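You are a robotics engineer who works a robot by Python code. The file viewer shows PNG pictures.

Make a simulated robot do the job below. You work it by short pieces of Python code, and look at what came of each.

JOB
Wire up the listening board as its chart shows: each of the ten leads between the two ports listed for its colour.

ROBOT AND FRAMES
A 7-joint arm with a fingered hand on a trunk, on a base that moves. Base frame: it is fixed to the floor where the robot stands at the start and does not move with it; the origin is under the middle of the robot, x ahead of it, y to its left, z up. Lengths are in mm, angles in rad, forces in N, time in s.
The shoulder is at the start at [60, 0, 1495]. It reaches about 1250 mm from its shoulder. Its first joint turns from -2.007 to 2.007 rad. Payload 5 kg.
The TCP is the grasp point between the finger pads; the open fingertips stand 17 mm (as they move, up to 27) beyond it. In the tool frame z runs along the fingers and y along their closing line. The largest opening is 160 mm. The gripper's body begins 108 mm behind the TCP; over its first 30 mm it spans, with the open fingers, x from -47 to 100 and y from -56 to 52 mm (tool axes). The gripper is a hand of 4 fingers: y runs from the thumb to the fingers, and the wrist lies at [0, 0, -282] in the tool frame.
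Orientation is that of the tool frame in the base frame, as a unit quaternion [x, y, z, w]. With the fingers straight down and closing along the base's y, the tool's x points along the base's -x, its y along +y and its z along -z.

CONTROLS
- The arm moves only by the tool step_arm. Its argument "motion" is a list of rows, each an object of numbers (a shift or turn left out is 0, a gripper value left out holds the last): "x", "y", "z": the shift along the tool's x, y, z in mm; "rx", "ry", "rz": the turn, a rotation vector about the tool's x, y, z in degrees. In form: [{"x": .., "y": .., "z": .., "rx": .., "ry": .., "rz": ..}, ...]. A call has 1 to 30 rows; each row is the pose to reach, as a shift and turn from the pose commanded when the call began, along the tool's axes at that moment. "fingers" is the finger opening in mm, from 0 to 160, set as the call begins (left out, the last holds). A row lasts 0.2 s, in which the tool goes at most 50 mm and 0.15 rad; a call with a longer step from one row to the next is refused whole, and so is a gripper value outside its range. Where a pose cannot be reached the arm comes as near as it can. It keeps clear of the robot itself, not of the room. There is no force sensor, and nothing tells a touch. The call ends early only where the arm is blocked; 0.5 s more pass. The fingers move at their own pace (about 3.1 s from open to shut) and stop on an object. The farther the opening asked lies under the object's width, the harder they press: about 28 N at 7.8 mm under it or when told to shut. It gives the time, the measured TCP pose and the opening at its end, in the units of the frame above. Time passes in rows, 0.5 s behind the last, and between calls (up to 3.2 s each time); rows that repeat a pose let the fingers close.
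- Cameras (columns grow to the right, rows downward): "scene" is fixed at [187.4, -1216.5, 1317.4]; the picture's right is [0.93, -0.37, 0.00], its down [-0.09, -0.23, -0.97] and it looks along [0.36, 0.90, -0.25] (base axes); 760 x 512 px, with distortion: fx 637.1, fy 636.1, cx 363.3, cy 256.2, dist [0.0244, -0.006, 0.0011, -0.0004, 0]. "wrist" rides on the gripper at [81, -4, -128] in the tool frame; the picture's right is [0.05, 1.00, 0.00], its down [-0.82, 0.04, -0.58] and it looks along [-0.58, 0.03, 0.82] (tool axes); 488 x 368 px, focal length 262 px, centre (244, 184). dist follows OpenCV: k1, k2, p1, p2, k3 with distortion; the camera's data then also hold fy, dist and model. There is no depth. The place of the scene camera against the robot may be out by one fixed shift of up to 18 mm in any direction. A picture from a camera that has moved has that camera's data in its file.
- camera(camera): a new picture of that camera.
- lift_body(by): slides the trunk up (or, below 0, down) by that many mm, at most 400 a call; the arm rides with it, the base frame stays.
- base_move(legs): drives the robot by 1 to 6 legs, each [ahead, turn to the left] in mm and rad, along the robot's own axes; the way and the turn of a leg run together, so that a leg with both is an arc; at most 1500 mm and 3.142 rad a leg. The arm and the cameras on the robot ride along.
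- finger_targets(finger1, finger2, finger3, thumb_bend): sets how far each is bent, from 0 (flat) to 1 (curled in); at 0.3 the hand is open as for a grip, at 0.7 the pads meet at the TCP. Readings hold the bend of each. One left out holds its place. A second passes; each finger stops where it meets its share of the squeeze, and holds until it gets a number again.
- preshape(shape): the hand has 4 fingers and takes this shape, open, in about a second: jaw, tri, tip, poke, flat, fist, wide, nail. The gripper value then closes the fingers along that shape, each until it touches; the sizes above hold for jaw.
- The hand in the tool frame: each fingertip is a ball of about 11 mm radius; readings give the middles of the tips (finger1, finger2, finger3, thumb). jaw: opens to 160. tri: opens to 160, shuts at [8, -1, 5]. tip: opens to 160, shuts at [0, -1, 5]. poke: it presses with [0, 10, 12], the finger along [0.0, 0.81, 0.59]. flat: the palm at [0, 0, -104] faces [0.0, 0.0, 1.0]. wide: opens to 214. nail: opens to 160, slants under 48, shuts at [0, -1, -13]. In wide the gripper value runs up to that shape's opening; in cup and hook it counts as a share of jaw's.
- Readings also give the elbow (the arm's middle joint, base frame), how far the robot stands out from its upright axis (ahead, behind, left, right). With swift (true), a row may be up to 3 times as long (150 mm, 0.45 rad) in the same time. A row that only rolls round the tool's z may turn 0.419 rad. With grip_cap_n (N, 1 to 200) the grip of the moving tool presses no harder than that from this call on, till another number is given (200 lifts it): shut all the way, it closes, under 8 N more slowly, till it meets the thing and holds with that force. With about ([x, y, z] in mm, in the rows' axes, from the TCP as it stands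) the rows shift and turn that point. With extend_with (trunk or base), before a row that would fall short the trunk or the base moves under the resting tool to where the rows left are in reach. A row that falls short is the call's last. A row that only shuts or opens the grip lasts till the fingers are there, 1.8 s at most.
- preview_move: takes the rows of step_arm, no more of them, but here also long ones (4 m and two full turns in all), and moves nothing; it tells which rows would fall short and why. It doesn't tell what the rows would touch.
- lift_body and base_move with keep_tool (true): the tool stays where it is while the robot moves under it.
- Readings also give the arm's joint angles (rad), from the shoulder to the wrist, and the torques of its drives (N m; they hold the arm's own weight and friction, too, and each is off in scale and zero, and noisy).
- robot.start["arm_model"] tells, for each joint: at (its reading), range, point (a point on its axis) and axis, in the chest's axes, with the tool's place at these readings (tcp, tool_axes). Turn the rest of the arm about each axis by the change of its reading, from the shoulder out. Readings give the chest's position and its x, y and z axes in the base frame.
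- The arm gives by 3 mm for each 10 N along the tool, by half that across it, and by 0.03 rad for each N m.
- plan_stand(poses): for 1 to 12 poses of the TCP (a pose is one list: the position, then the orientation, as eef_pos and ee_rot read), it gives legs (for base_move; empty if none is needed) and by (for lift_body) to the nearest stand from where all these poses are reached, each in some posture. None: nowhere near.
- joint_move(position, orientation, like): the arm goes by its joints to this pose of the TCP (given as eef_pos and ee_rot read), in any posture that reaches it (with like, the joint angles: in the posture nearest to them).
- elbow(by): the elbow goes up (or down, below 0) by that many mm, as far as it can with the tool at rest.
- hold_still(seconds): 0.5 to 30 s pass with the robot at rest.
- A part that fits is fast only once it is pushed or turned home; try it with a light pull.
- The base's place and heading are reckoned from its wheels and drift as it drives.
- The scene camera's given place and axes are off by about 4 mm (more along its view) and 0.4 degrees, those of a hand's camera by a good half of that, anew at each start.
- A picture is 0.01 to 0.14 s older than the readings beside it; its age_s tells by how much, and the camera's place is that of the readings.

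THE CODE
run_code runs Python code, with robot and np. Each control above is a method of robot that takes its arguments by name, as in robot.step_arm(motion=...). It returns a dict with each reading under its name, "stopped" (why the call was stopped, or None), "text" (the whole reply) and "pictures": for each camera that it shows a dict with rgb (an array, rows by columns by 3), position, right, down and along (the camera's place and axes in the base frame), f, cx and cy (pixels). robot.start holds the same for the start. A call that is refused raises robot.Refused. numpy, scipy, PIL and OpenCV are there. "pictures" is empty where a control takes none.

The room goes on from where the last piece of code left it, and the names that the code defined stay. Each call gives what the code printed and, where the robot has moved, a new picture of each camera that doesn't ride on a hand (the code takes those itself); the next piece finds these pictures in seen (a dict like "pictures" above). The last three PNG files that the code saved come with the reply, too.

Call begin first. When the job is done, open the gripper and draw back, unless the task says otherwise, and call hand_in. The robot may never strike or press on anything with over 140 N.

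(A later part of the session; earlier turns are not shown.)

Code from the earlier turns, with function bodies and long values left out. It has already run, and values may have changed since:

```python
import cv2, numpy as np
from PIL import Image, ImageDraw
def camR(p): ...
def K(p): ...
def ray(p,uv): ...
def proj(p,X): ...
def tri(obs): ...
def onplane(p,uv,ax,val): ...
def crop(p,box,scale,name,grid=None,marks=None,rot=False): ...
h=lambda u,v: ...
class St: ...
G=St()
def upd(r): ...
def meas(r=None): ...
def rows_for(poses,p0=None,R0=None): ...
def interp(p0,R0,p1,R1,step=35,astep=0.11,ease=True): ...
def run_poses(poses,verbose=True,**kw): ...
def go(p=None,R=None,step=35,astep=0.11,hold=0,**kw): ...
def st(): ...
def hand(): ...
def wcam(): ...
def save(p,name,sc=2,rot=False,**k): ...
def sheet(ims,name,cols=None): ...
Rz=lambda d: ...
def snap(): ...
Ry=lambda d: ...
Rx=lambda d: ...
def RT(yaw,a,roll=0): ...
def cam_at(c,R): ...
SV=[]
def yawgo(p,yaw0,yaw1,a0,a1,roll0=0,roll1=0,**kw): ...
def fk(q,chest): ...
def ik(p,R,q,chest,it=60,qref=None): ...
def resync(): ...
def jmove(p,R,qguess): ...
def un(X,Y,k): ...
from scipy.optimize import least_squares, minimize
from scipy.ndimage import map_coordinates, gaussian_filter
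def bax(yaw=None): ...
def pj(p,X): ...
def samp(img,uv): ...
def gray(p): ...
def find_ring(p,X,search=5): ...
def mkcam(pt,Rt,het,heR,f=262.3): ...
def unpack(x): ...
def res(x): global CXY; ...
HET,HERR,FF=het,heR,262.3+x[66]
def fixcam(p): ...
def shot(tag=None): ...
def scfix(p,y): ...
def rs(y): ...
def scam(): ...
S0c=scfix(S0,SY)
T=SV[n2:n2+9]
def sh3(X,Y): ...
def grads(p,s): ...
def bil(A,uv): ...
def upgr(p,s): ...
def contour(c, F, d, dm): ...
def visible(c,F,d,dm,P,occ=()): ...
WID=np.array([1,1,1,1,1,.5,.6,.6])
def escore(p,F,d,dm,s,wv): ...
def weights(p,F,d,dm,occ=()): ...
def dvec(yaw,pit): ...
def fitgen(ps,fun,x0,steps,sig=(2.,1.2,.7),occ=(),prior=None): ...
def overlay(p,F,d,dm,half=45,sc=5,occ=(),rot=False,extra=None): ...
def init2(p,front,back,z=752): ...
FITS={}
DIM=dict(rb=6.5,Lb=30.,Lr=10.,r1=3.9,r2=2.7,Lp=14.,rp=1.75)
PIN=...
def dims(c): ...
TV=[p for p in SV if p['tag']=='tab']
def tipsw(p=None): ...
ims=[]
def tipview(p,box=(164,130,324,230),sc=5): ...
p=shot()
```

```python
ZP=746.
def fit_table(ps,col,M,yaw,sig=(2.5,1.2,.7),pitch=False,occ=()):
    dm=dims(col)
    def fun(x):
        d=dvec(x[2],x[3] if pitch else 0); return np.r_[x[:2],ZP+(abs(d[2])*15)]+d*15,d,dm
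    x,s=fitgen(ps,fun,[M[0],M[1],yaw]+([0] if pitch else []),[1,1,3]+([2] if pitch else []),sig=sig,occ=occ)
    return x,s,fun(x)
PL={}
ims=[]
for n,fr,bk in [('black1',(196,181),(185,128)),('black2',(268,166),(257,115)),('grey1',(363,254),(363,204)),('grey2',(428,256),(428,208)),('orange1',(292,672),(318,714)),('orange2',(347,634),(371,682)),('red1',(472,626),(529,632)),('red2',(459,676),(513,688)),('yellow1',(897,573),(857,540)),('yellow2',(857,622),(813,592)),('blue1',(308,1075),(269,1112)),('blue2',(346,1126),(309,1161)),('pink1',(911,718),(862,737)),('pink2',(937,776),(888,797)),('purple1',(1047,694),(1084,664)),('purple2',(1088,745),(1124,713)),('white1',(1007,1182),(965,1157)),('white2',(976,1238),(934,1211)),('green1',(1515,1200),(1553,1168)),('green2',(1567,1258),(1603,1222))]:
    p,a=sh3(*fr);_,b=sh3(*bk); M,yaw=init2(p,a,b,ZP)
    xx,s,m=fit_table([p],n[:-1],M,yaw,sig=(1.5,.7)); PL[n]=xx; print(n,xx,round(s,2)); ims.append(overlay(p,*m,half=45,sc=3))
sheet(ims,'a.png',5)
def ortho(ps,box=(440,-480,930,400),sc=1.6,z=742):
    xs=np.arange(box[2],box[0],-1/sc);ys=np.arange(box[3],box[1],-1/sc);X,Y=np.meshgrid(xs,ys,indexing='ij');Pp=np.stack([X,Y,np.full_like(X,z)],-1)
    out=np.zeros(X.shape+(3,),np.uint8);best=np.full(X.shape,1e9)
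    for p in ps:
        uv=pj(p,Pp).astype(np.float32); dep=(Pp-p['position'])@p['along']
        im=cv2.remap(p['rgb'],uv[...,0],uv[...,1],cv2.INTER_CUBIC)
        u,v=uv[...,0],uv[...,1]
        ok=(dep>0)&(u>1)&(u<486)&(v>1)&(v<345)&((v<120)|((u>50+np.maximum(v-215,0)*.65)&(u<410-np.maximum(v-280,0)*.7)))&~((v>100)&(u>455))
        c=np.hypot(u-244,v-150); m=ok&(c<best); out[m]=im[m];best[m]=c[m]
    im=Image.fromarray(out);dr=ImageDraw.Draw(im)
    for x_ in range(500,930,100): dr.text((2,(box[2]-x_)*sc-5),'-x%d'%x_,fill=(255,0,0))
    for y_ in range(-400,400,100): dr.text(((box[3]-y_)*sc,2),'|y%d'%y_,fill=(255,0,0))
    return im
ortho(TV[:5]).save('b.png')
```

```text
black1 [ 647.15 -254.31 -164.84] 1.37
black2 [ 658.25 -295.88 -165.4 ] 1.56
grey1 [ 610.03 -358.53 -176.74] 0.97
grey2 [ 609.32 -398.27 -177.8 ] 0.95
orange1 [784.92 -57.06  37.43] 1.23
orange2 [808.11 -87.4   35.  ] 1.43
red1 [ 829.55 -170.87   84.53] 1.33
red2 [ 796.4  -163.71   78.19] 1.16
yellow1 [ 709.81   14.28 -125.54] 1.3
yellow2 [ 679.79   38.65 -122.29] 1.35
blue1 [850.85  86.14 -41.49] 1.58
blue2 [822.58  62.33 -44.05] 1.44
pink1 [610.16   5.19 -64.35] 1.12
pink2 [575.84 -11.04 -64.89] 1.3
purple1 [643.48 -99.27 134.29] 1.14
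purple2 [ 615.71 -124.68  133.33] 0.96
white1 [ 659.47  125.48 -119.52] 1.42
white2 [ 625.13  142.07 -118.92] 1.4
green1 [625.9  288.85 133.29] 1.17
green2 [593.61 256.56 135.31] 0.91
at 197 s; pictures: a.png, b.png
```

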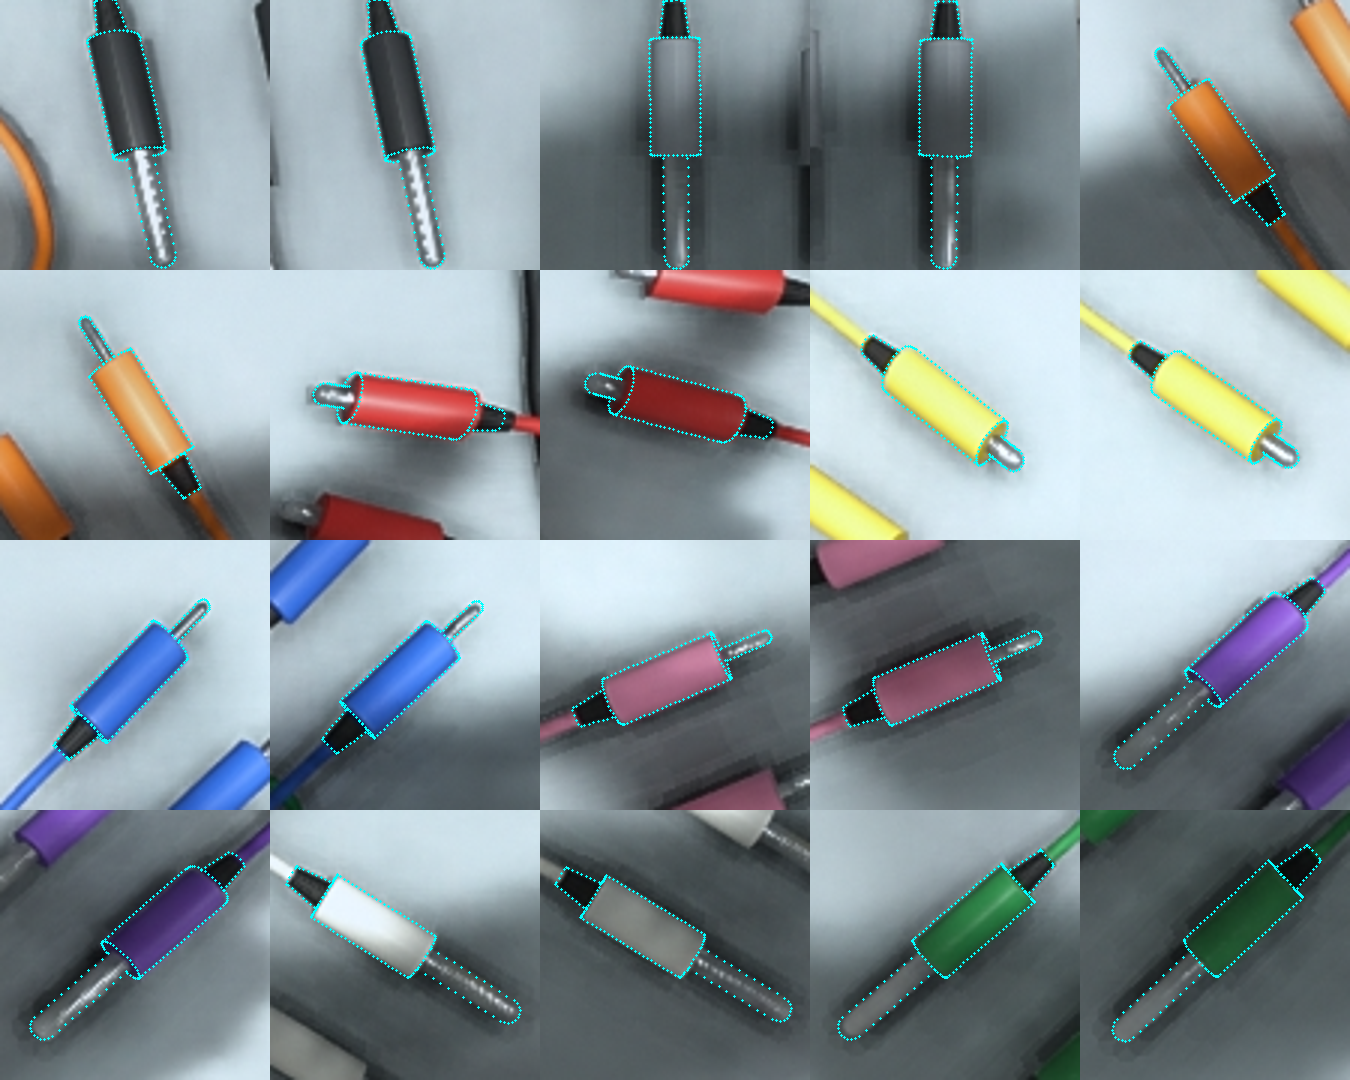

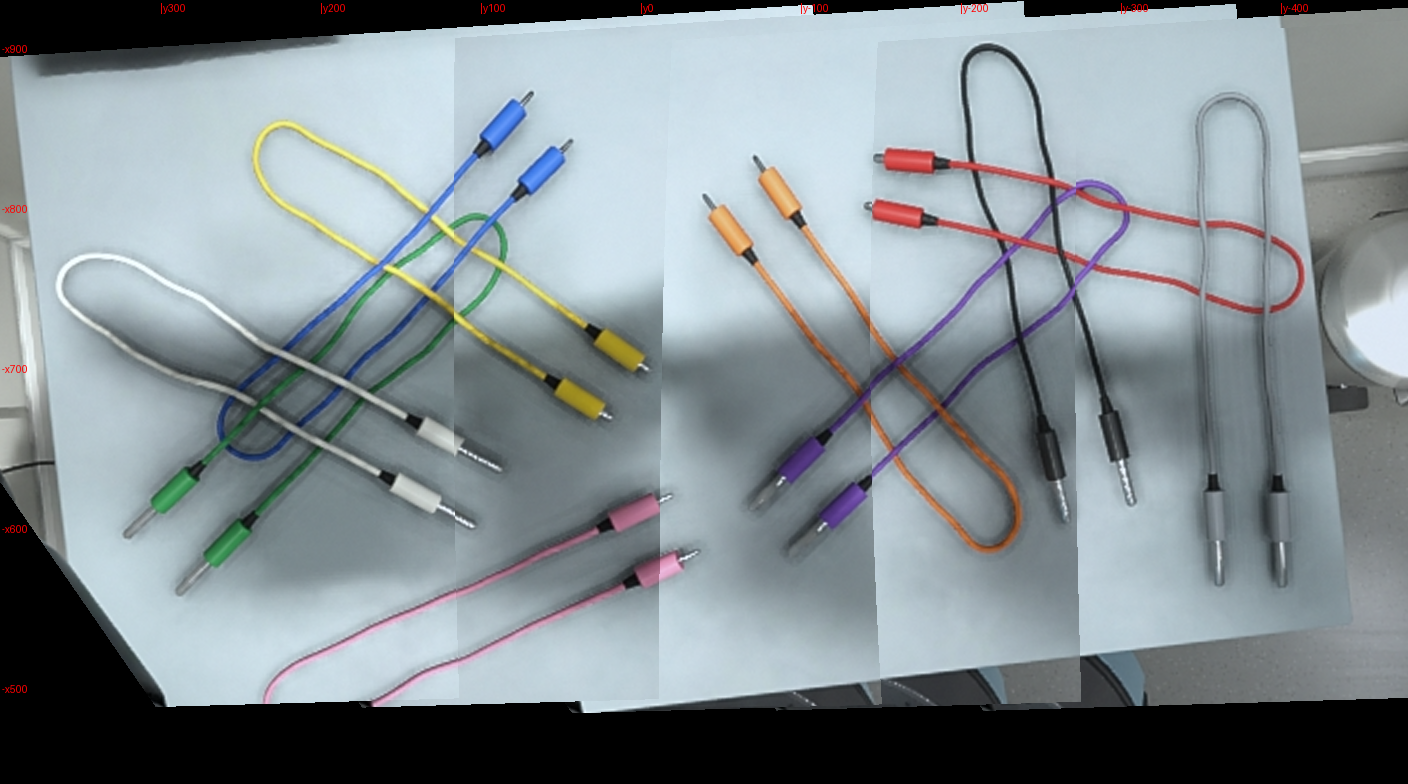

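```python
G.off=np.array([1.3,.3,1.0]); G.yaw=-120;G.a=35;G.roll=0
PIN_T=np.array([0,-1.2,5.])
def gom(p,R=None,learn=.6,**kw):
    r=go(np.array(p,float)-G.off,R,**kw); G.off=G.off+learn*(meas()[0]-G.p-G.off); return r
def goy(p,yaw=None,a=None,roll=None,step=35,astep=6,hold=0,**kw):
    yaw=G.yaw if yaw is None else yaw;a=G.a if a is None else a;roll=G.roll if roll is None else roll
    p0=G.p.copy();p=np.array(p,float)-G.off
    n=int(np.ceil(max((abs(yaw-G.yaw)+.7*abs(a-G.a)+.7*abs(roll-G.roll))/astep,np.hypot(a-G.a,roll-G.roll)/astep,np.linalg.norm(p-p0)/step,1)))
    ps=[(p0+(p-p0)*t,RT(G.yaw+(yaw-G.yaw)*t,G.a+(a-G.a)*t,G.roll+(roll-G.roll)*t)) for t in np.arange(1,n+1)/n]
    r=run_poses(ps+[ps[-1]]*hold,**kw); G.yaw,G.a,G.roll=yaw,a,roll
    G.off=G.off+.5*(meas()[0]-G.p-G.off); return r
def here(): return G.p+G.off
def grasp_xy(M,yaw,a,back=5,bias=0,roll=0):
    d=dvec(yaw,0);l=np.array([-d[1],d[0],0]); return (np.r_[M[:2],0]-back*d+bias*l-RT(yaw,a,roll).apply(PIN_T))[:2]
def occs(p,idx=(1,3)):
    pm,Rm=p['meas'];t=np.array(p['tips']);out=[]
    for i,r,dv in ((1,10.3,(.77,-.64)),(3,12.8,(-.5,-.86))):
        for s in (0,6,12,18,24): out.append((pm+Rm.apply(t[i]+s*np.array([0,dv[0],dv[1]])),r+(1 if s>12 else 0)))
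    return out
def shot(tag=None):
    p=wcam(); p['cmd']=(G.p.copy(),G.R); p['meas']=meas(); p['tag']=tag; p['tips']=G.last['fingertips']; fixcam(p); SV.append(p)
    for q in SV[:-6]:
        for k in [k for k in q if isinstance(k,tuple)]: del q[k]
    return p
upd(robot.preshape(shape='tip'))
M=PL['white1'];xy=grasp_xy(M,M[2],35,bias=3.5)
goy([*xy,850],M[2],35,0,fingers=22); goy([*xy,785],step=15,hold=2); st(); hand()
p=shot(); xx,s,m=fit_table([p],'white',M,M[2],sig=(2,1.2,.7),occ=occs(p)); print(xx,s,M)
sheet([save(p,None,1.6,rot=True),overlay(p,*m,half=50,sc=5.8,occ=occs(p),rot=True)],'a.png')
```

```text
t 200.5 pos [666.4 128.9 783.7] err [ 0.2  -0.87 -0.1 ] rerr(deg) [-0.06  0.03  0.13] gap 21.8 q [-0.407, 0.553, -0.047, 1.433, -0.354, 1.644, 0.937]
tip gap 21.8 bend [0.02, 0.64, 0.01, 0.64] tips [[30.3, 124.2, -14.2], [0.3, 21.8, 6.1], [-30.1, 125.1, -15.0], [-0.9, -22.8, 3.9]]
[ 656.87  124.34 -119.29] 0.9591659461782563 [ 659.47  125.48 -119.52]
at 201 s; pictures: scene, a.png
```

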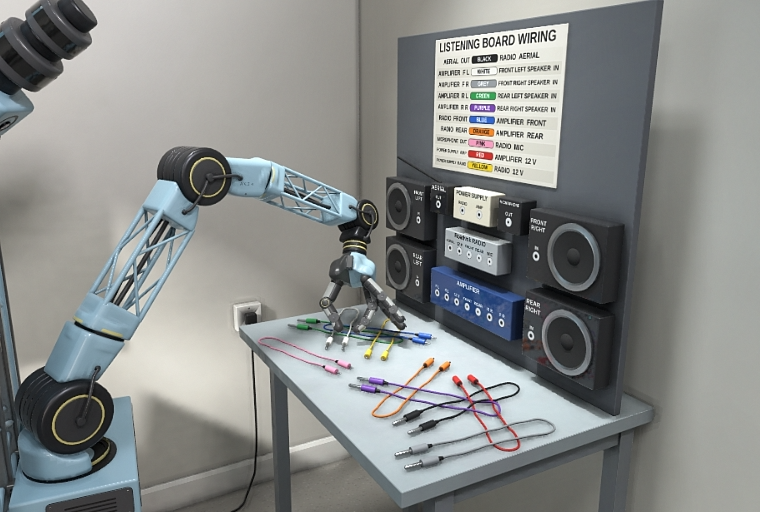

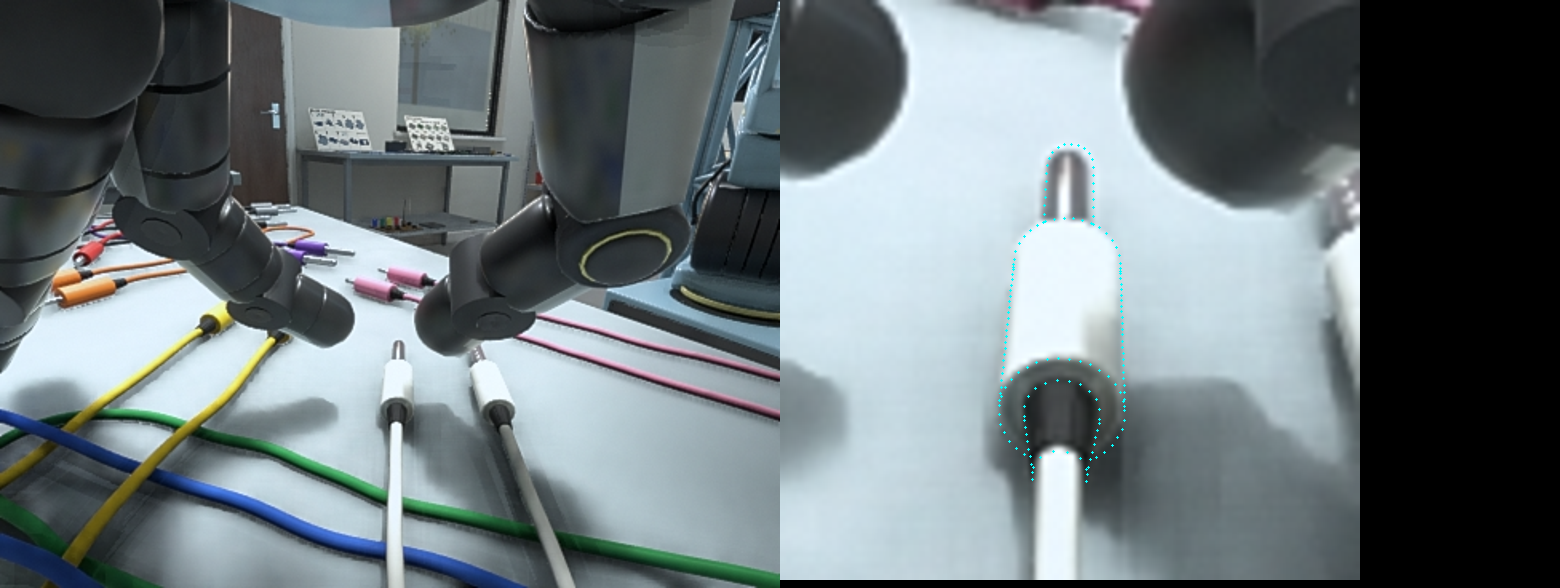

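```python
xx,s,m=fit_table([p],'white',xx,xx[2],sig=(1.5,1.,.7),occ=occs(p),pitch=True); print(xx,s)
xy=grasp_xy(xx,xx[2],35,bias=3.)
for z in (765,760,758,756.5):
    goy([*xy,z],step=8,hold=1); st(); hand(); print(G.last['joint torques'])
ims=[save(shot(),None,1.6,rot=True)]
go(fingers=5,hold=6); st(); hand()
p=shot(); ims.append(save(p,None,1.6,rot=True))
sheet(ims,'a.png')
```

```text
[ 657.21  124.83 -119.31   -0.94] 0.99054506536641
t 201.8 pos [666.2 130.2 763.9] err [ 2.19  0.25 -0.55] rerr(deg) [-0.17 -0.07  0.01] gap 21.9 q [-0.408, 0.562, -0.047, 1.459, -0.353, 1.609, 0.953]
tip gap 21.9 bend [0.03, 0.64, 0.01, 0.64] tips [[29.8, 121.2, -11.9], [0.3, 21.8, 6.1], [-30.1, 125.1, -15.0], [-0.2, -23.6, 3.6]]
[0.03, -36.64, 0.9, -17.96, -0.85, 0.92, 0.09]
t 202.7 pos [666.6 130.  760.7] err [3.33 0.33 0.7 ] rerr(deg) [-0.19 -0.18  0.2 ] gap 21.9 q [-0.41, 0.564, -0.047, 1.468, -0.354, 1.599, 0.956]
tip gap 21.9 bend [0.0, 0.64, 0.01, 0.64] tips [[29.7, 126.2, -15.8], [0.3, 21.8, 6.1], [-30.1, 125.1, -15.0], [-0.2, -23.6, 3.6]]
[0.79, -35.96, -0.4, -17.92, -0.93, 0.89, 0.16]
t 203.6 pos [663.4 129.4 760.6] err [ 1.07 -0.09  2.95] rerr(deg) [-0.06  0.03  0.13] gap 21.8 q [-0.408, 0.565, -0.047, 1.466, -0.351, 1.6, 0.955]
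tip gap 21.8 bend [0.0, 0.64, 0.01, 0.64] tips [[30.1, 128.3, -17.5], [0.3, 21.8, 6.1], [-30.1, 125.1, -15.0], [0.6, -23.2, 3.8]]
[-0.65, -33.92, 0.66, -16.98, -0.41, 0.39, 0.19]
t 204.2 pos [665.4 129.2 760.3] err [ 2.41 -0.4   5.45] rerr(deg) [-0.15 -0.03  0.16] gap 21.2 q [-0.41, 0.567, -0.047, 1.464, -0.354, 1.6, 0.955]
tip gap 21.2 bend [0.02, 0.64, 0.01, 0.65] tips [[30.5, 123.7, -13.7], [0.3, 21.8, 6.1], [-30.1, 125.1, -15.0], [0.6, -23.2, 3.8]]
[-2.24, -29.43, 2.33, -16.27, 0.51, -1.16, 0.38]
t 206.8 pos [663.8 132.5 759.4] err [0.81 2.9  4.55] rerr(deg) [-0.07 -0.82  0.24] gap 6.5 q [-0.414, 0.562, -0.047, 1.471, -0.358, 1.59, 0.963]
tip gap 6.5 bend [0.08, 0.71, 0.2, 0.68] tips [[29.8, 118.3, -8.9], [0.6, 8.9, 5.2], [-30.1, 104.5, 0.3], [0.1, -15.9, 3.6]]
at 207 s; pictures: scene, a.png
```

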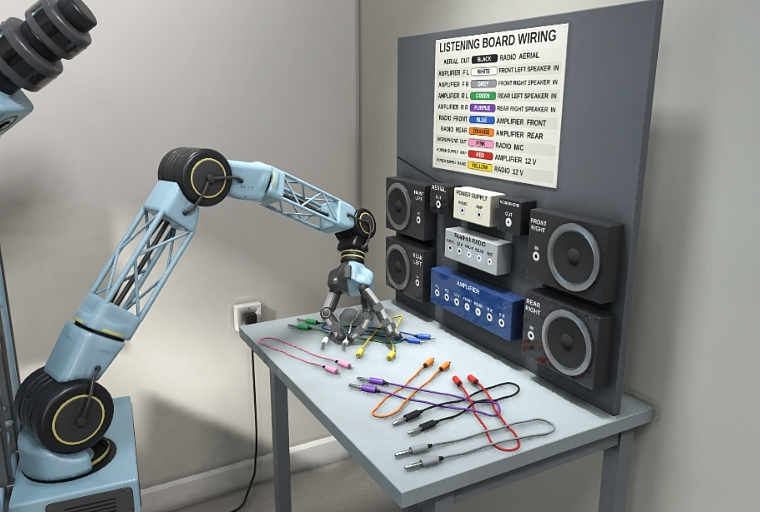

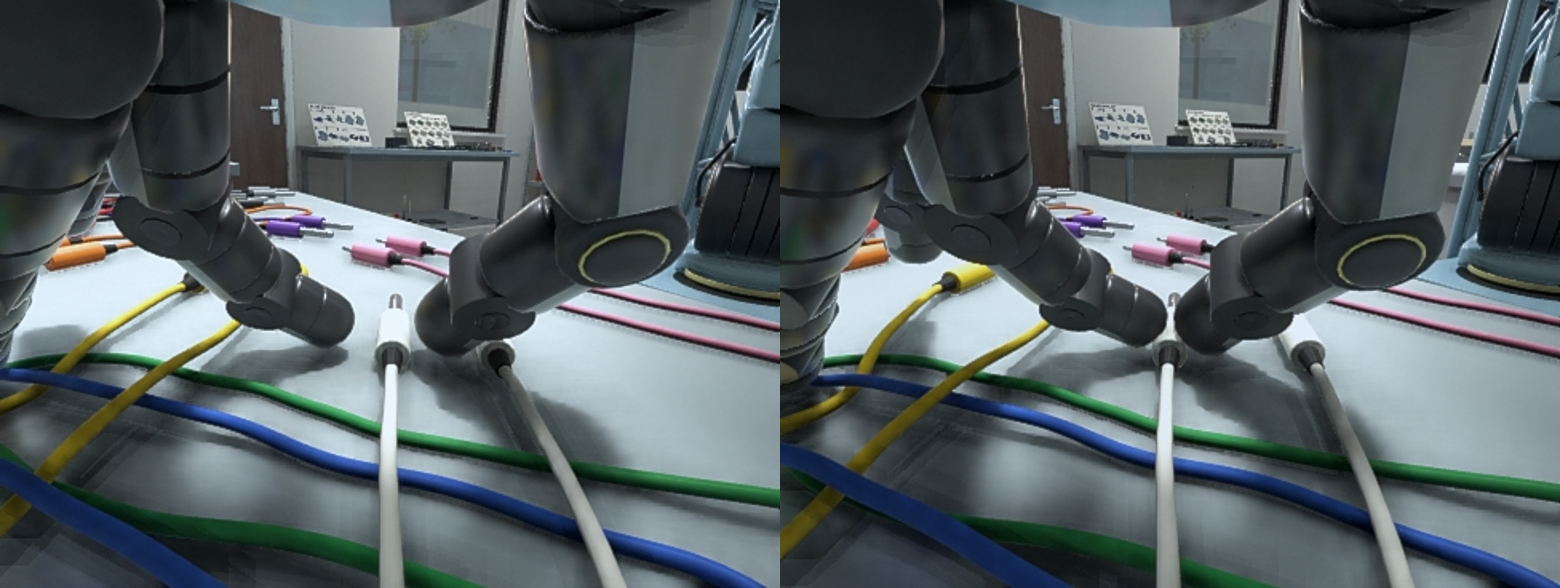

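```python
pa,pb=SV[-2],SV[-1]
G.off=np.array([1.5,0,0.3])
go(G.p+[0,0,5],fingers=22,hold=3); goy([*xy,775],step=8,hold=2); st(); hand(); pc=shot()
def fit_free(ps,col,M,yaw,pit,occ=(),sig=(1.5,1,.7)):
    dm=dims(col)
    def fun(x):
        d=dvec(x[3],x[4]); return x[:3]+d*15,d,dm
    x,s=fitgen(ps,fun,[*M,yaw,pit],[1,1,1,2,2],sig=sig,occ=occ); return x,s,fun(x)
ims=[]
for q in (p0_:=SV[-4],pa):
    y,s,m=fit_free([q],'white',[658,126,747.5],-119.3,-6,occ=occs(q)); print(y,s); ims.append(overlay(q,*m,half=60,sc=5,occ=occs(q),rot=True))
ims.append(crop(pa,(130,110,300,200),5,None,rot=True)); ims.append(crop(pb,(130,110,300,200),5,None,rot=True))
sheet(ims,'a.png',2)
```

```text
t 209.9 pos [665.4 129.6 775.3] err [ 2.18 -0.04  0.6 ] rerr(deg) [-0.15 -0.03  0.16] gap 21.4 q [-0.408, 0.553, -0.049, 1.449, -0.353, 1.627, 0.942]
tip gap 21.4 bend [0.01, 0.65, 0.03, 0.65] tips [[29.7, 124.2, -15.5], [0.6, 21.3, 6.2], [-30.2, 121.9, -13.0], [0.1, -24.5, 4.2]]
[ 652.91  117.22  740.96 -119.23    0.81] 1.0549701864869785
[ 652.14  112.14  740.28 -119.54    2.85] 1.1131718798913879
at 210 s; pictures: scene, a.png
```

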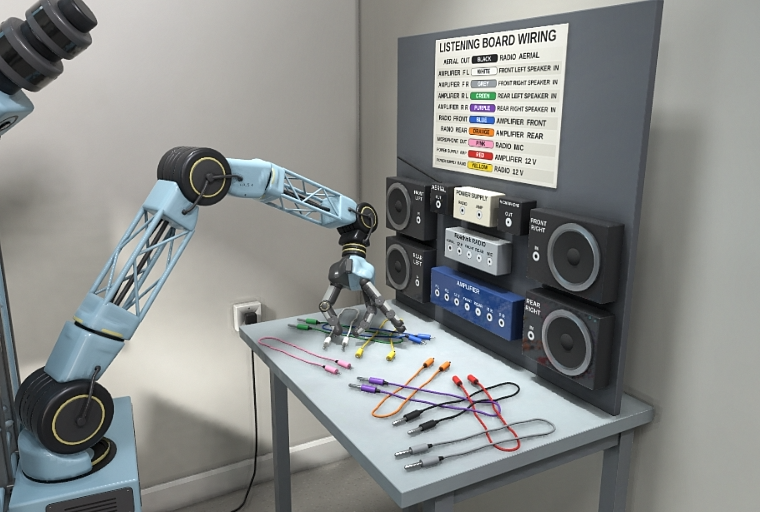

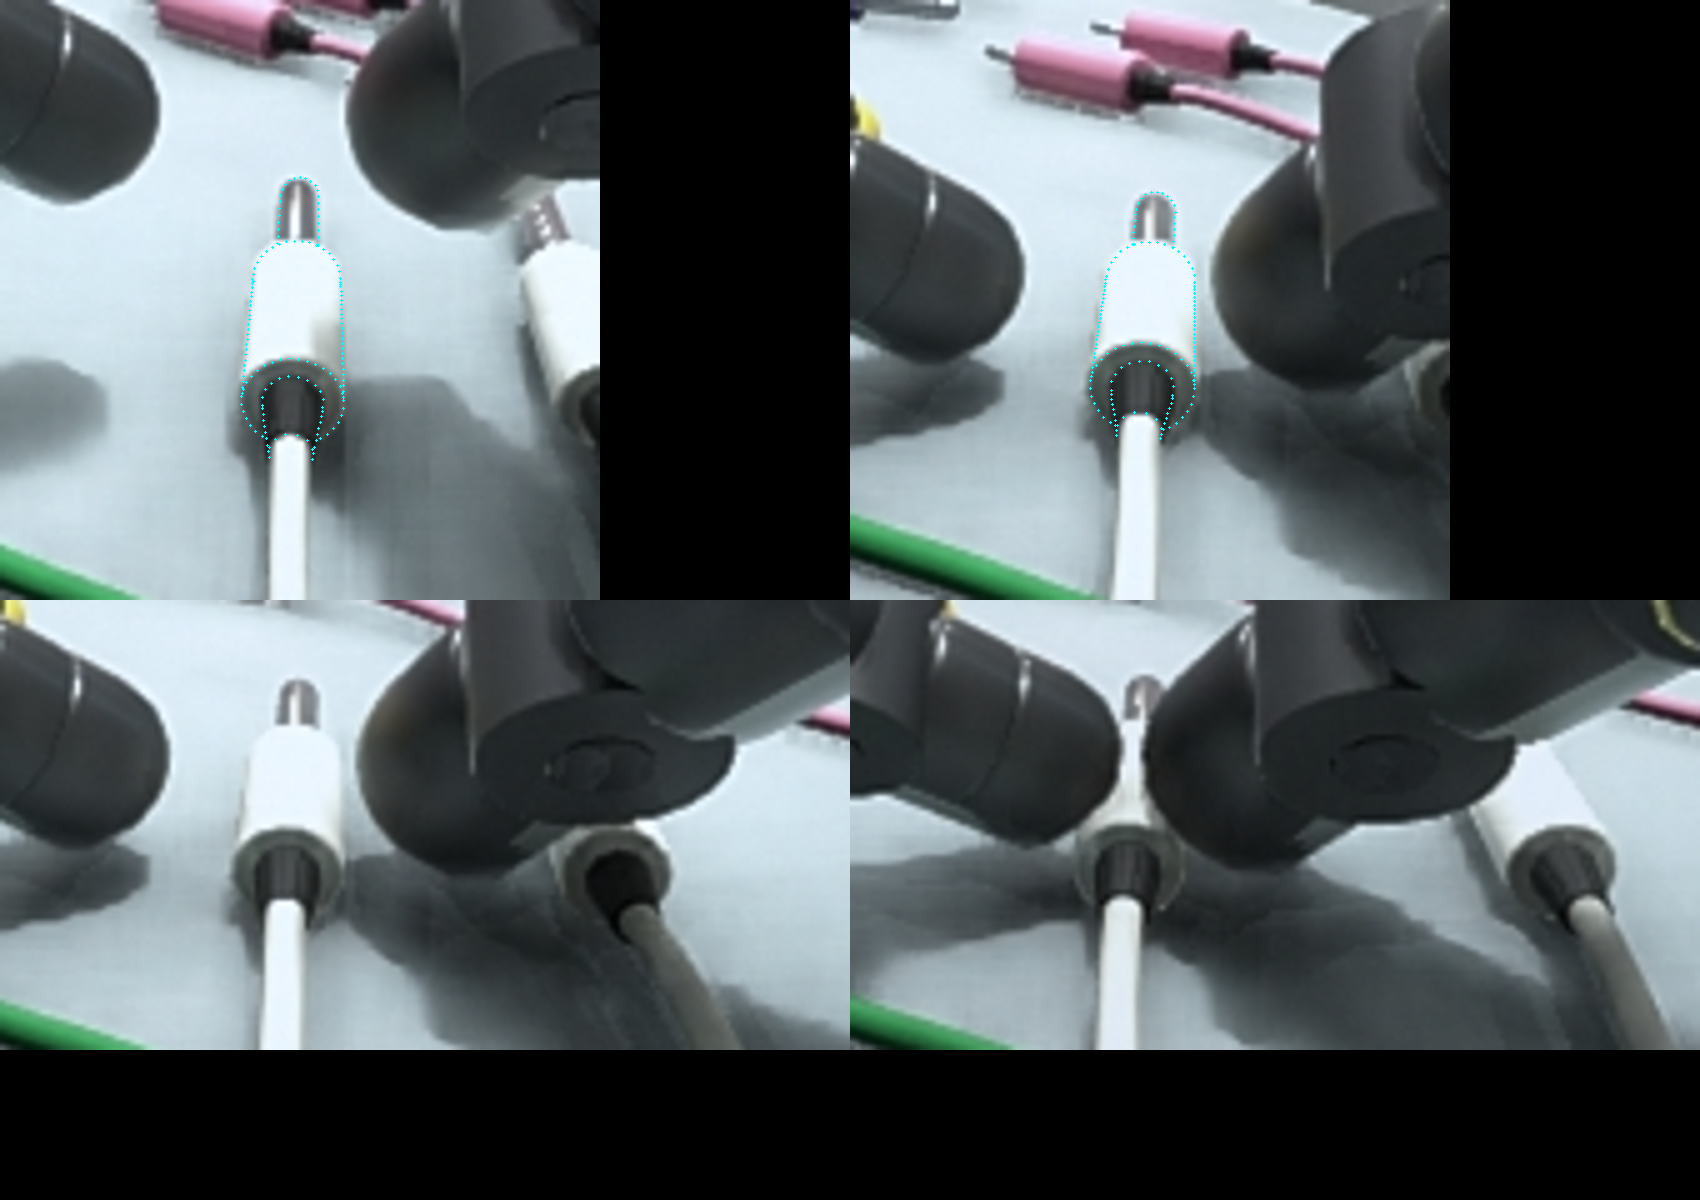

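```python
goy([*xy,840]); 
def ft(wait=0,**k):
    upd(robot.finger_targets(**k))
    if wait: upd(robot.hold_still(seconds=wait))
ft(4,finger1=0,finger3=1.0,finger2=.64,thumb_bend=.64); ft(2,finger3=1.0); hand()
def force():
    r=G.last; return np.array(r['joint torques'])
goy([545,-150,840],-180,32); goy([545,-150,770],step=15,hold=2); st(); off=G.off.copy()
for z in (764,761,759,757.5,756,754.5,753):
    go(np.array([545,-150,z])-off,step=8,hold=2); pm,Rm=meas(); print(z,pm,np.degrees((Rm*G.R.inv()).as_rotvec()),force(),tipsw()[:,2],G.last['fingertips'][3])
p=shot(); go(G.p+[0,0,25],step=10); hand()
sheet([save(p,None,1.6,rot=True),crop(p,(160,110,310,220),5,None,rot=True)],'a.png')
```

```text
fingers gap 140.6 bend [0.0, 0.64, 1.0, 0.64] tips [[29.6, 125.8, -16.2], [-0.1, 21.8, 6.1], [-30.1, -25.0, -52.8], [0.1, -24.9, 3.9]]
t 223.4 pos [ 544.8 -151.   769.9] err [ 1.33 -0.69  0.5 ] rerr(deg) [-0.11  0.16  0.03] gap 140.6 q [-0.045, 0.415, -0.36, 1.7, -0.03, 1.585, 1.253]
764 [ 545.2 -148.5  762.8] [-0.11  0.05  0.03] [  0.1  -31.18  -2.14 -17.09  -0.48   0.87   0.1 ] [761.07 757.72 823.48 759.39] [0.1, -24.9, 3.9]
761 [ 545.4 -148.6  760.5] [-0.11  0.05  0.03] [ -0.44 -31.76  -1.46 -17.27  -0.55   1.     0.22] [758.77 755.42 821.18 757.09] [0.1, -24.9, 3.9]
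759 [ 545.5 -148.4  760. ] [-0.    0.16 -0.  ] [ -0.8  -28.32  -2.01 -16.23  -0.51   0.56   0.3 ] [757.96 754.89 820.72 756.65] [0.1, -24.9, 3.9]
757.5 [ 545.7 -148.5  760.1] [0.43 0.05 0.24] [  0.86 -25.48  -1.81 -14.61  -0.73  -0.67   0.35] [757.19 754.82 821.01 755.92] [0.4, -24.6, 4.9]
756 [ 547.2 -148.4  759.8] [0.32 0.05 0.27] [  1.04 -25.66  -0.71 -13.86  -0.33  -1.04   0.47] [757.13 753.66 820.66 756.71] [-0.3, -24.8, 4.0]
754.5 [ 545.8 -149.8  759.6] [-0.36  0.16 -0.02] [ -0.08 -25.57  -0.67 -14.27  -0.16  -1.03   0.07] [758.35 755.35 820.16 757.53] [0.2, -29.6, 2.1]
753 [ 545.3 -150.6  757.3] [0.36 0.05 0.02] [ -1.66 -25.13   0.06 -14.24   0.68  -1.06  -0.07] [754.53 753.09 818.18 757.12] [0.2, -29.1, 0.3]
fingers gap 140.0 bend [0.0, 0.64, 1.0, 0.65] tips [[29.6, 125.8, -16.2], [-0.3, 22.6, 6.7], [-30.1, -25.0, -52.8], [-0.6, -23.9, 3.1]]
at 231 s; pictures: scene, a.png
```

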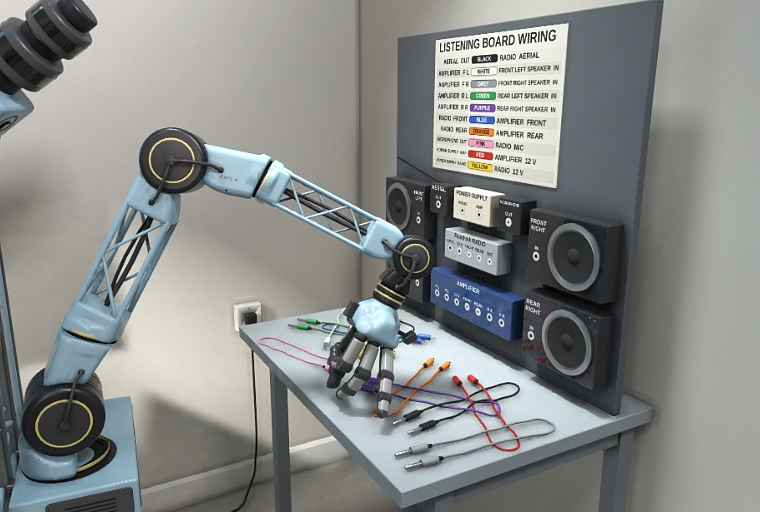

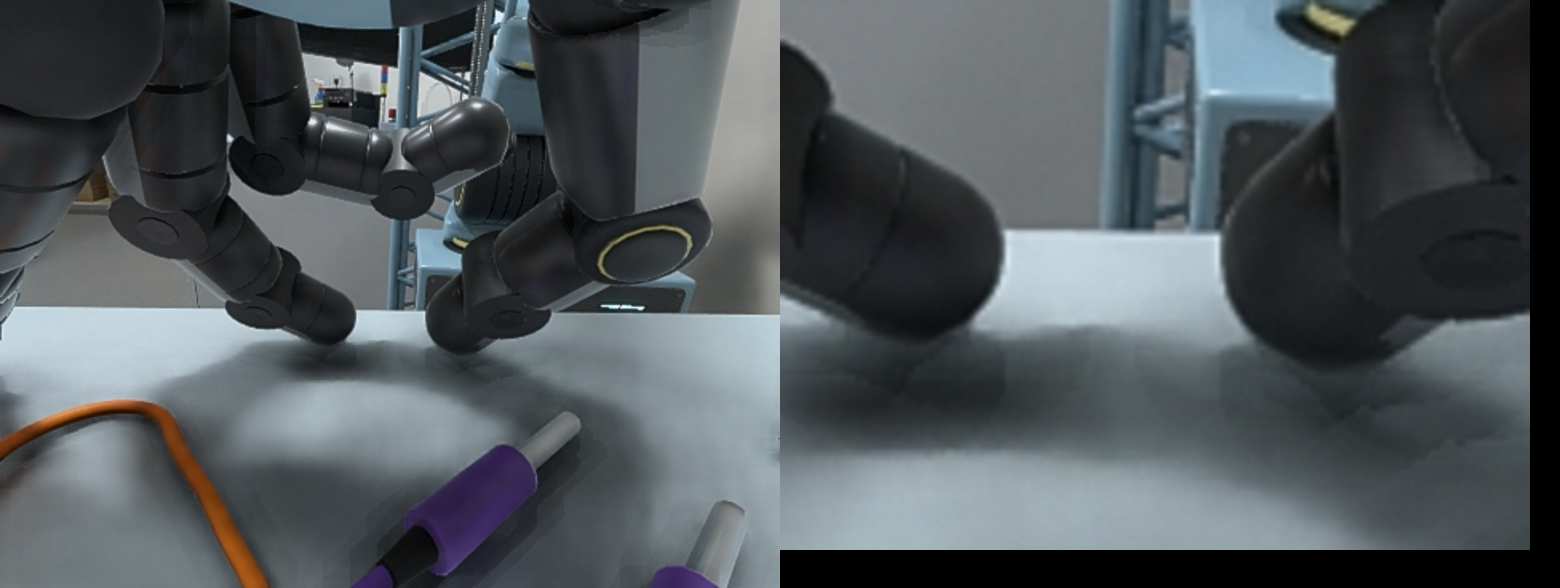

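```python
ZP=746.5
y,s,m=fit_table([pc],'white',xx,xx[2],sig=(2,1.2,.7),occ=occs(pc)); print(y,s); PL['white1']=y
xy=grasp_xy(y,y[2],32,bias=1.,back=4)
goy([545,-150,850]); goy([*xy,850],y[2],32); goy([*xy,772],step=15,hold=2); st()
off=G.off.copy(); go(np.array([*xy,759])-off,step=6,hold=2); st(); print(force())
ims=[]
def hv(p=None,box=(160,110,310,220),sc=4):
    p=p or shot(); return crop(p,box,sc,None,rot=True)
ims.append(hv())
for b in (.68,.72,.8):
    ft(finger2=b,thumb_bend=b); hand(); st(); ims.append(hv())
go(G.p+[0,0,24],step=8,hold=2); hand(); ims.append(hv())
upd(robot.hold_still(seconds=10)); hand(); ims.append(hv())
sheet(ims,'a.png',3)
```

```text
[ 658.18  125.25 -119.51] 0.9047030180833101
t 236.1 pos [664.5 128.7 770.9] err [ 2.72 -0.47 -0.5 ] rerr(deg) [-0.16 -0.22  0.08] gap 140.3 q [-0.415, 0.531, -0.072, 1.482, -0.321, 1.569, 0.934]
t 237.5 pos [663.1 130.8 760.2] err [1.89 1.   1.25] rerr(deg) [-0.09 -0.05  0.14] gap 140.3 q [-0.417, 0.539, -0.07, 1.492, -0.318, 1.552, 0.939]
[ -0.03 -33.46  -0.21 -16.91  -0.49   0.59   0.18]
fingers gap 133.2 bend [0.0, 0.71, 1.0, 0.65] tips [[29.6, 125.8, -16.2], [0.3, 9.2, 5.2], [-30.1, -25.0, -52.8], [0.0, -18.2, -0.7]]
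t 238.8 pos [663.5 130.2 759.4] err [2.29 0.4  0.45] rerr(deg) [-0.09 -0.05  0.14] gap 133.2 q [-0.415, 0.539, -0.072, 1.494, -0.318, 1.552, 0.939]
fingers gap 126.5 bend [0.0, 0.7, 1.0, 0.36] tips [[29.6, 125.8, -16.2], [-0.4, 10.4, 4.8], [-30.1, -25.0, -52.8], [0.6, -9.1, 3.6]]
t 240.1 pos [665.1 128.9 761.6] err [ 3.89 -0.9   2.65] rerr(deg) [-0.16 -0.22  0.08] gap 126.5 q [-0.415, 0.538, -0.072, 1.489, -0.319, 1.555, 0.939]
fingers gap 140.9 bend [0.0, 0.75, 1.0, 0.39] tips [[29.6, 125.8, -16.2], [-0.5, -1.0, 0.2], [-30.1, -25.0, -52.8], [-0.5, -24.7, 3.0]]
t 241.2 pos [663.2 130.3 759.3] err [1.99 0.5  0.35] rerr(deg) [-0.17  0.03  0.03] gap 140.9 q [-0.415, 0.539, -0.07, 1.494, -0.318, 1.552, 0.939]
fingers gap 140.4 bend [0.0, 0.77, 1.0, 0.39] tips [[29.6, 125.8, -16.2], [-0.5, -3.6, -2.5], [-30.1, -25.0, -52.8], [0.2, -25.4, 1.8]]
fingers gap 140.4 bend [0.0, 0.77, 1.0, 0.39] tips [[29.6, 125.8, -16.2], [-0.5, -3.6, -2.5], [-30.1, -25.0, -52.8], [0.2, -25.4, 1.8]]
at 252 s; pictures: scene, a.png
```

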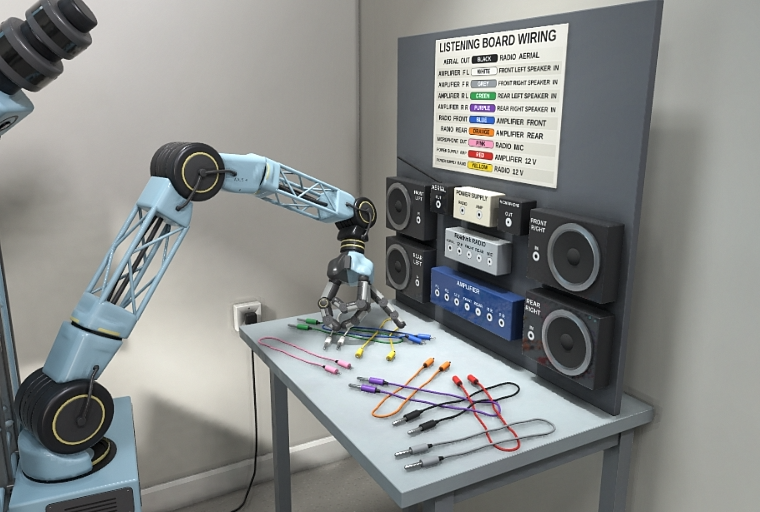

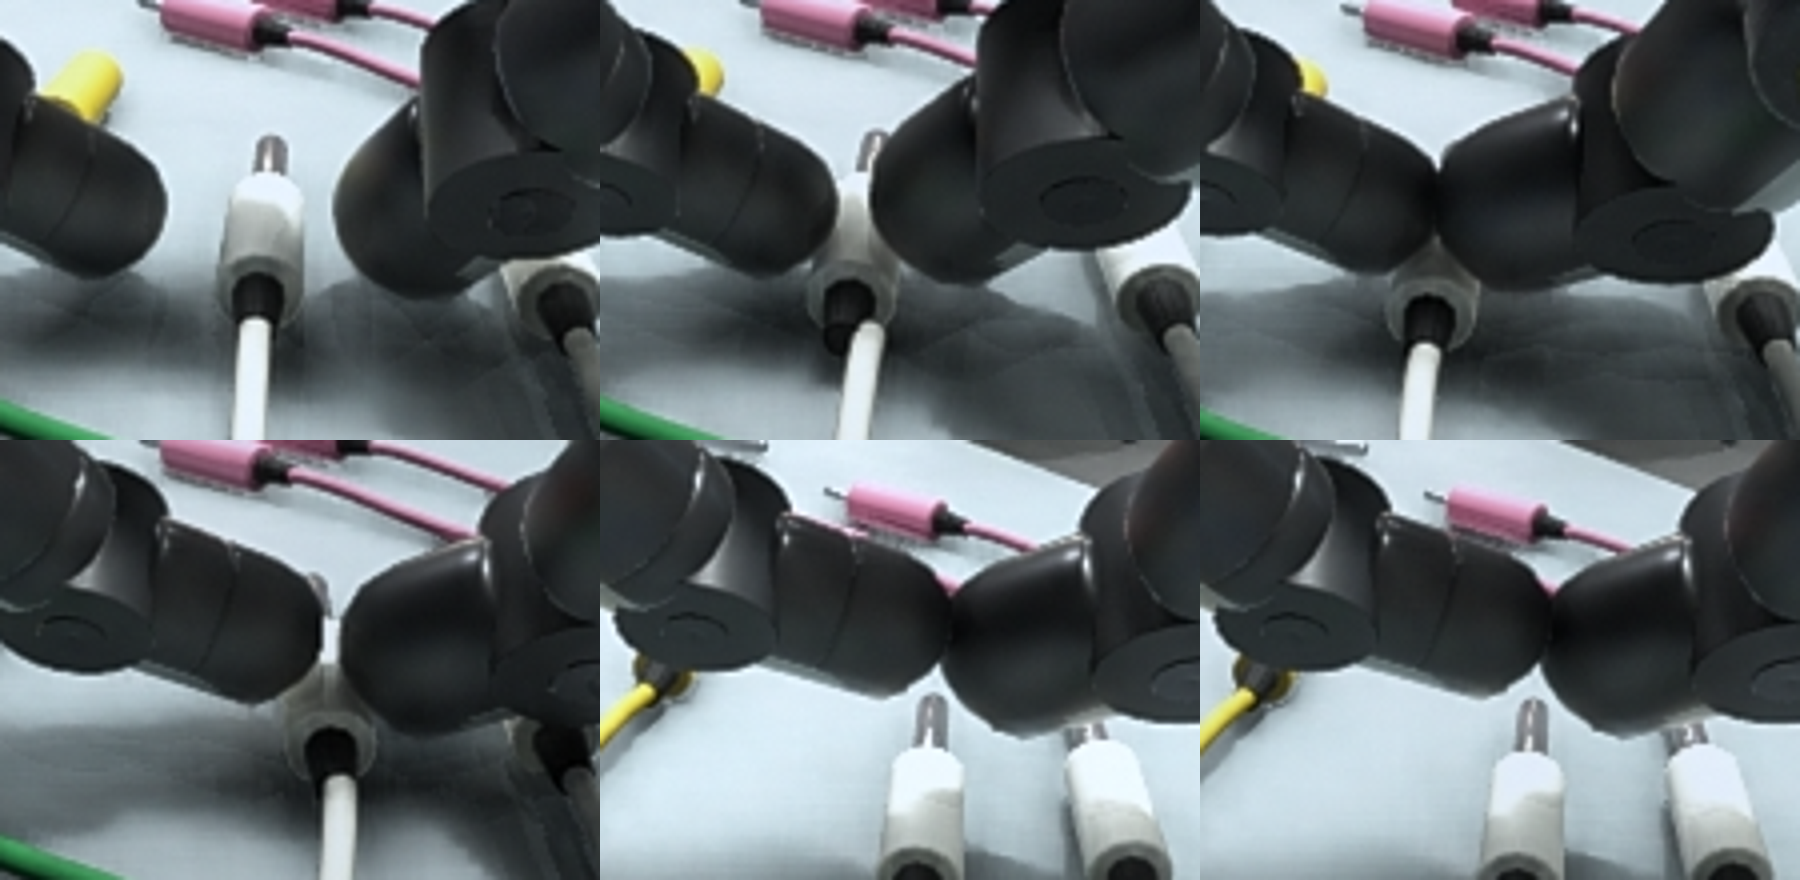

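```python
goy([*xy,830]); upd(robot.preshape(shape='tip')); go(fingers=21,hold=8); hand()
goy([*xy,775],step=15,hold=2); p=shot()
y,s,m=fit_table([p],'white',y,y[2],sig=(2.5,1.2,.7),occ=occs(p)); print(y,s)
xy=grasp_xy(y,y[2],30,bias=1.,back=3); goy([*xy,768],y[2],30,hold=2)
off=G.off.copy(); go(np.array([*xy,758])-off,step=6,hold=2); st(); print(force()); hand()
ims=[hv()]
go(fingers=0,grip_cap_n=4,hold=10); hand(); st(); ims.append(hv())
go(G.p+[0,0,24],step=6,hold=2); hand(); ims.append(hv())
upd(robot.hold_still(seconds=10)); hand(); ims.append(hv())
sheet(ims,'a.png',2)
```

```text
tip gap 21.7 bend [0.06, 0.65, 0.02, 0.65] tips [[29.7, 118.2, -9.3], [-0.3, 21.0, 5.5], [-29.9, 123.2, -12.6], [0.0, -22.5, 3.8]]
[ 660.26  126.9  -117.84] 0.2785260127345859
t 261.7 pos [663.3 131.9 760.8] err [-0.18  1.    2.8 ] rerr(deg) [ 0.12  0.38 -0.05] gap 22.3 q [-0.41, 0.524, -0.068, 1.506, -0.305, 1.524, 0.909]
[  2.61 -31.05  -1.3  -17.19  -1.07  -0.9    0.3 ]
tip gap 22.3 bend [0.02, 0.65, 0.02, 0.64] tips [[30.2, 125.2, -14.9], [-0.3, 21.0, 5.5], [-29.9, 123.2, -12.6], [-0.2, -24.6, 4.0]]
tip gap 9.0 bend [0.14, 0.72, 0.13, 0.65] tips [[29.6, 110.3, -4.6], [0.0, 5.1, 5.1], [-30.2, 109.9, -3.1], [0.6, -23.0, 3.1]]
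t 265.5 pos [665.6 130.7 760.1] err [ 2.12 -0.2   2.1 ] rerr(deg) [-0.09 -0.46 -0.15] gap 9.0 q [-0.414, 0.52, -0.07, 1.513, -0.312, 1.51, 0.918]
tip gap 0.1 bend [0.02, 0.71, 0.04, 0.7] tips [[30.2, 124.5, -15.3], [0.8, 7.7, 6.9], [-29.6, 121.4, -10.2], [-0.8, -13.4, 4.7]]
tip gap 0.1 bend [0.18, 0.71, 0.13, 0.7] tips [[29.6, 104.6, -1.5], [-0.3, 6.6, 5.8], [-29.9, 109.5, -3.2], [0.6, -13.4, 4.7]]
at 277 s; pictures: scene, a.png
```

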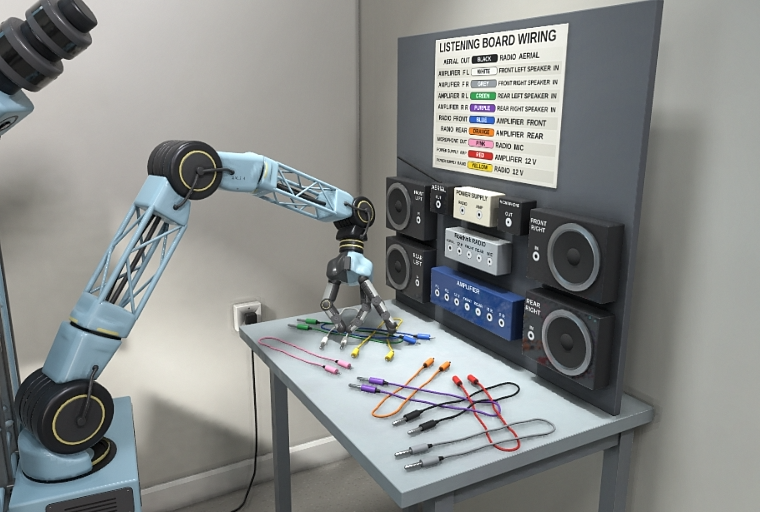

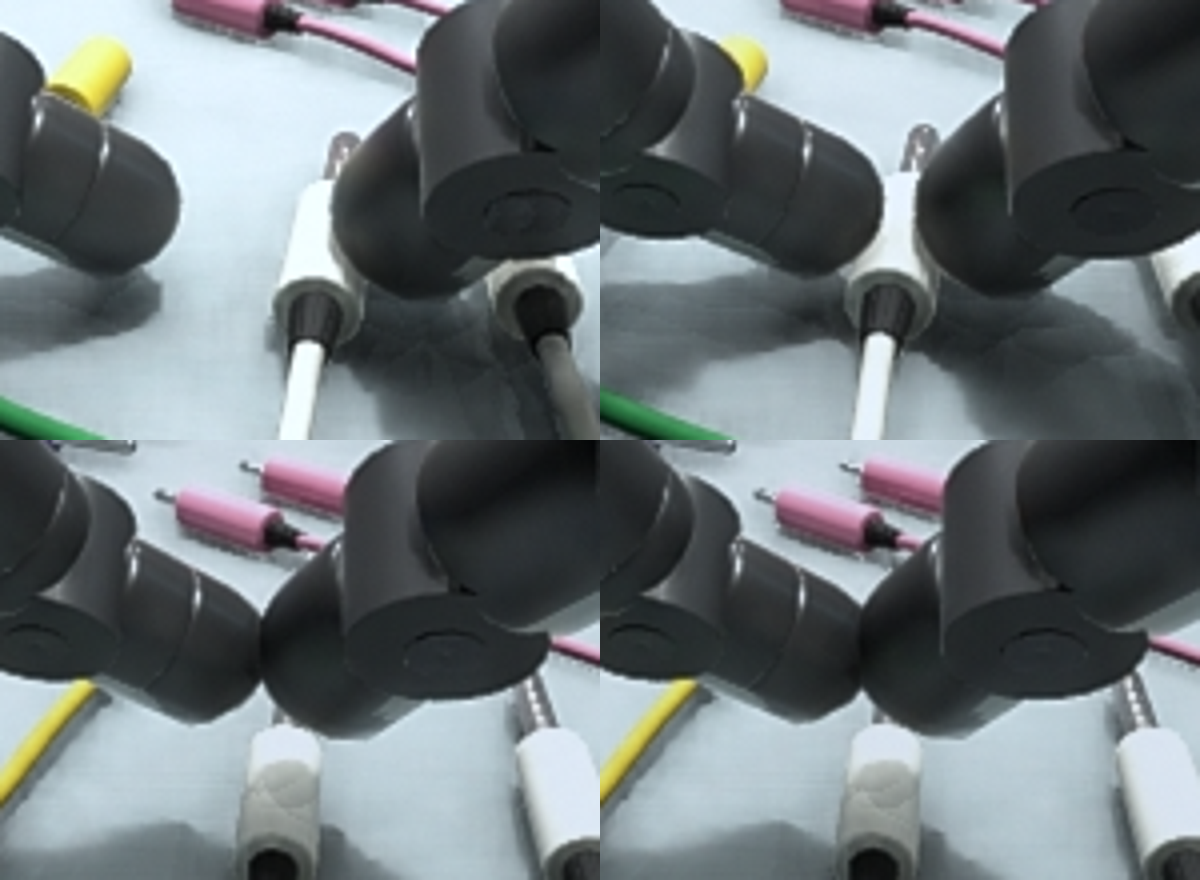

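```python
go(fingers=21,grip_cap_n=200); goy([*xy,840],hold=3)
M=PL['pink2']; hy=M[2]-180
goy([590,-10,850],hy,0)
xy=grasp_xy(M,M[2],0,back=0)+np.array([1.1,.5])*0
goy([*xy,790],step=20,hold=2); st(); p=shot()
y,s,m=fit_table([p],'pink',M,M[2],sig=(2.5,1.2,.7),occ=occs(p)); print(y,s,M)
ims=[save(p,None,1.3,rot=True),overlay(p,*m,half=50,sc=4.8,occ=occs(p),rot=True)]
sheet(ims,'a.png')
```

```text
t 286.9 pos [577.3  -9.3 790.6] err [1.53 0.75 0.55] rerr(deg) [-0.19  0.12  0.06] gap 21.2 q [-0.363, 0.103, -0.407, 1.963, 0.044, 1.084, 2.641]
[576.63 -10.79 -64.47] 0.9646154370792068 [575.84 -11.04 -64.89]
at 287 s; pictures: scene, a.png
```

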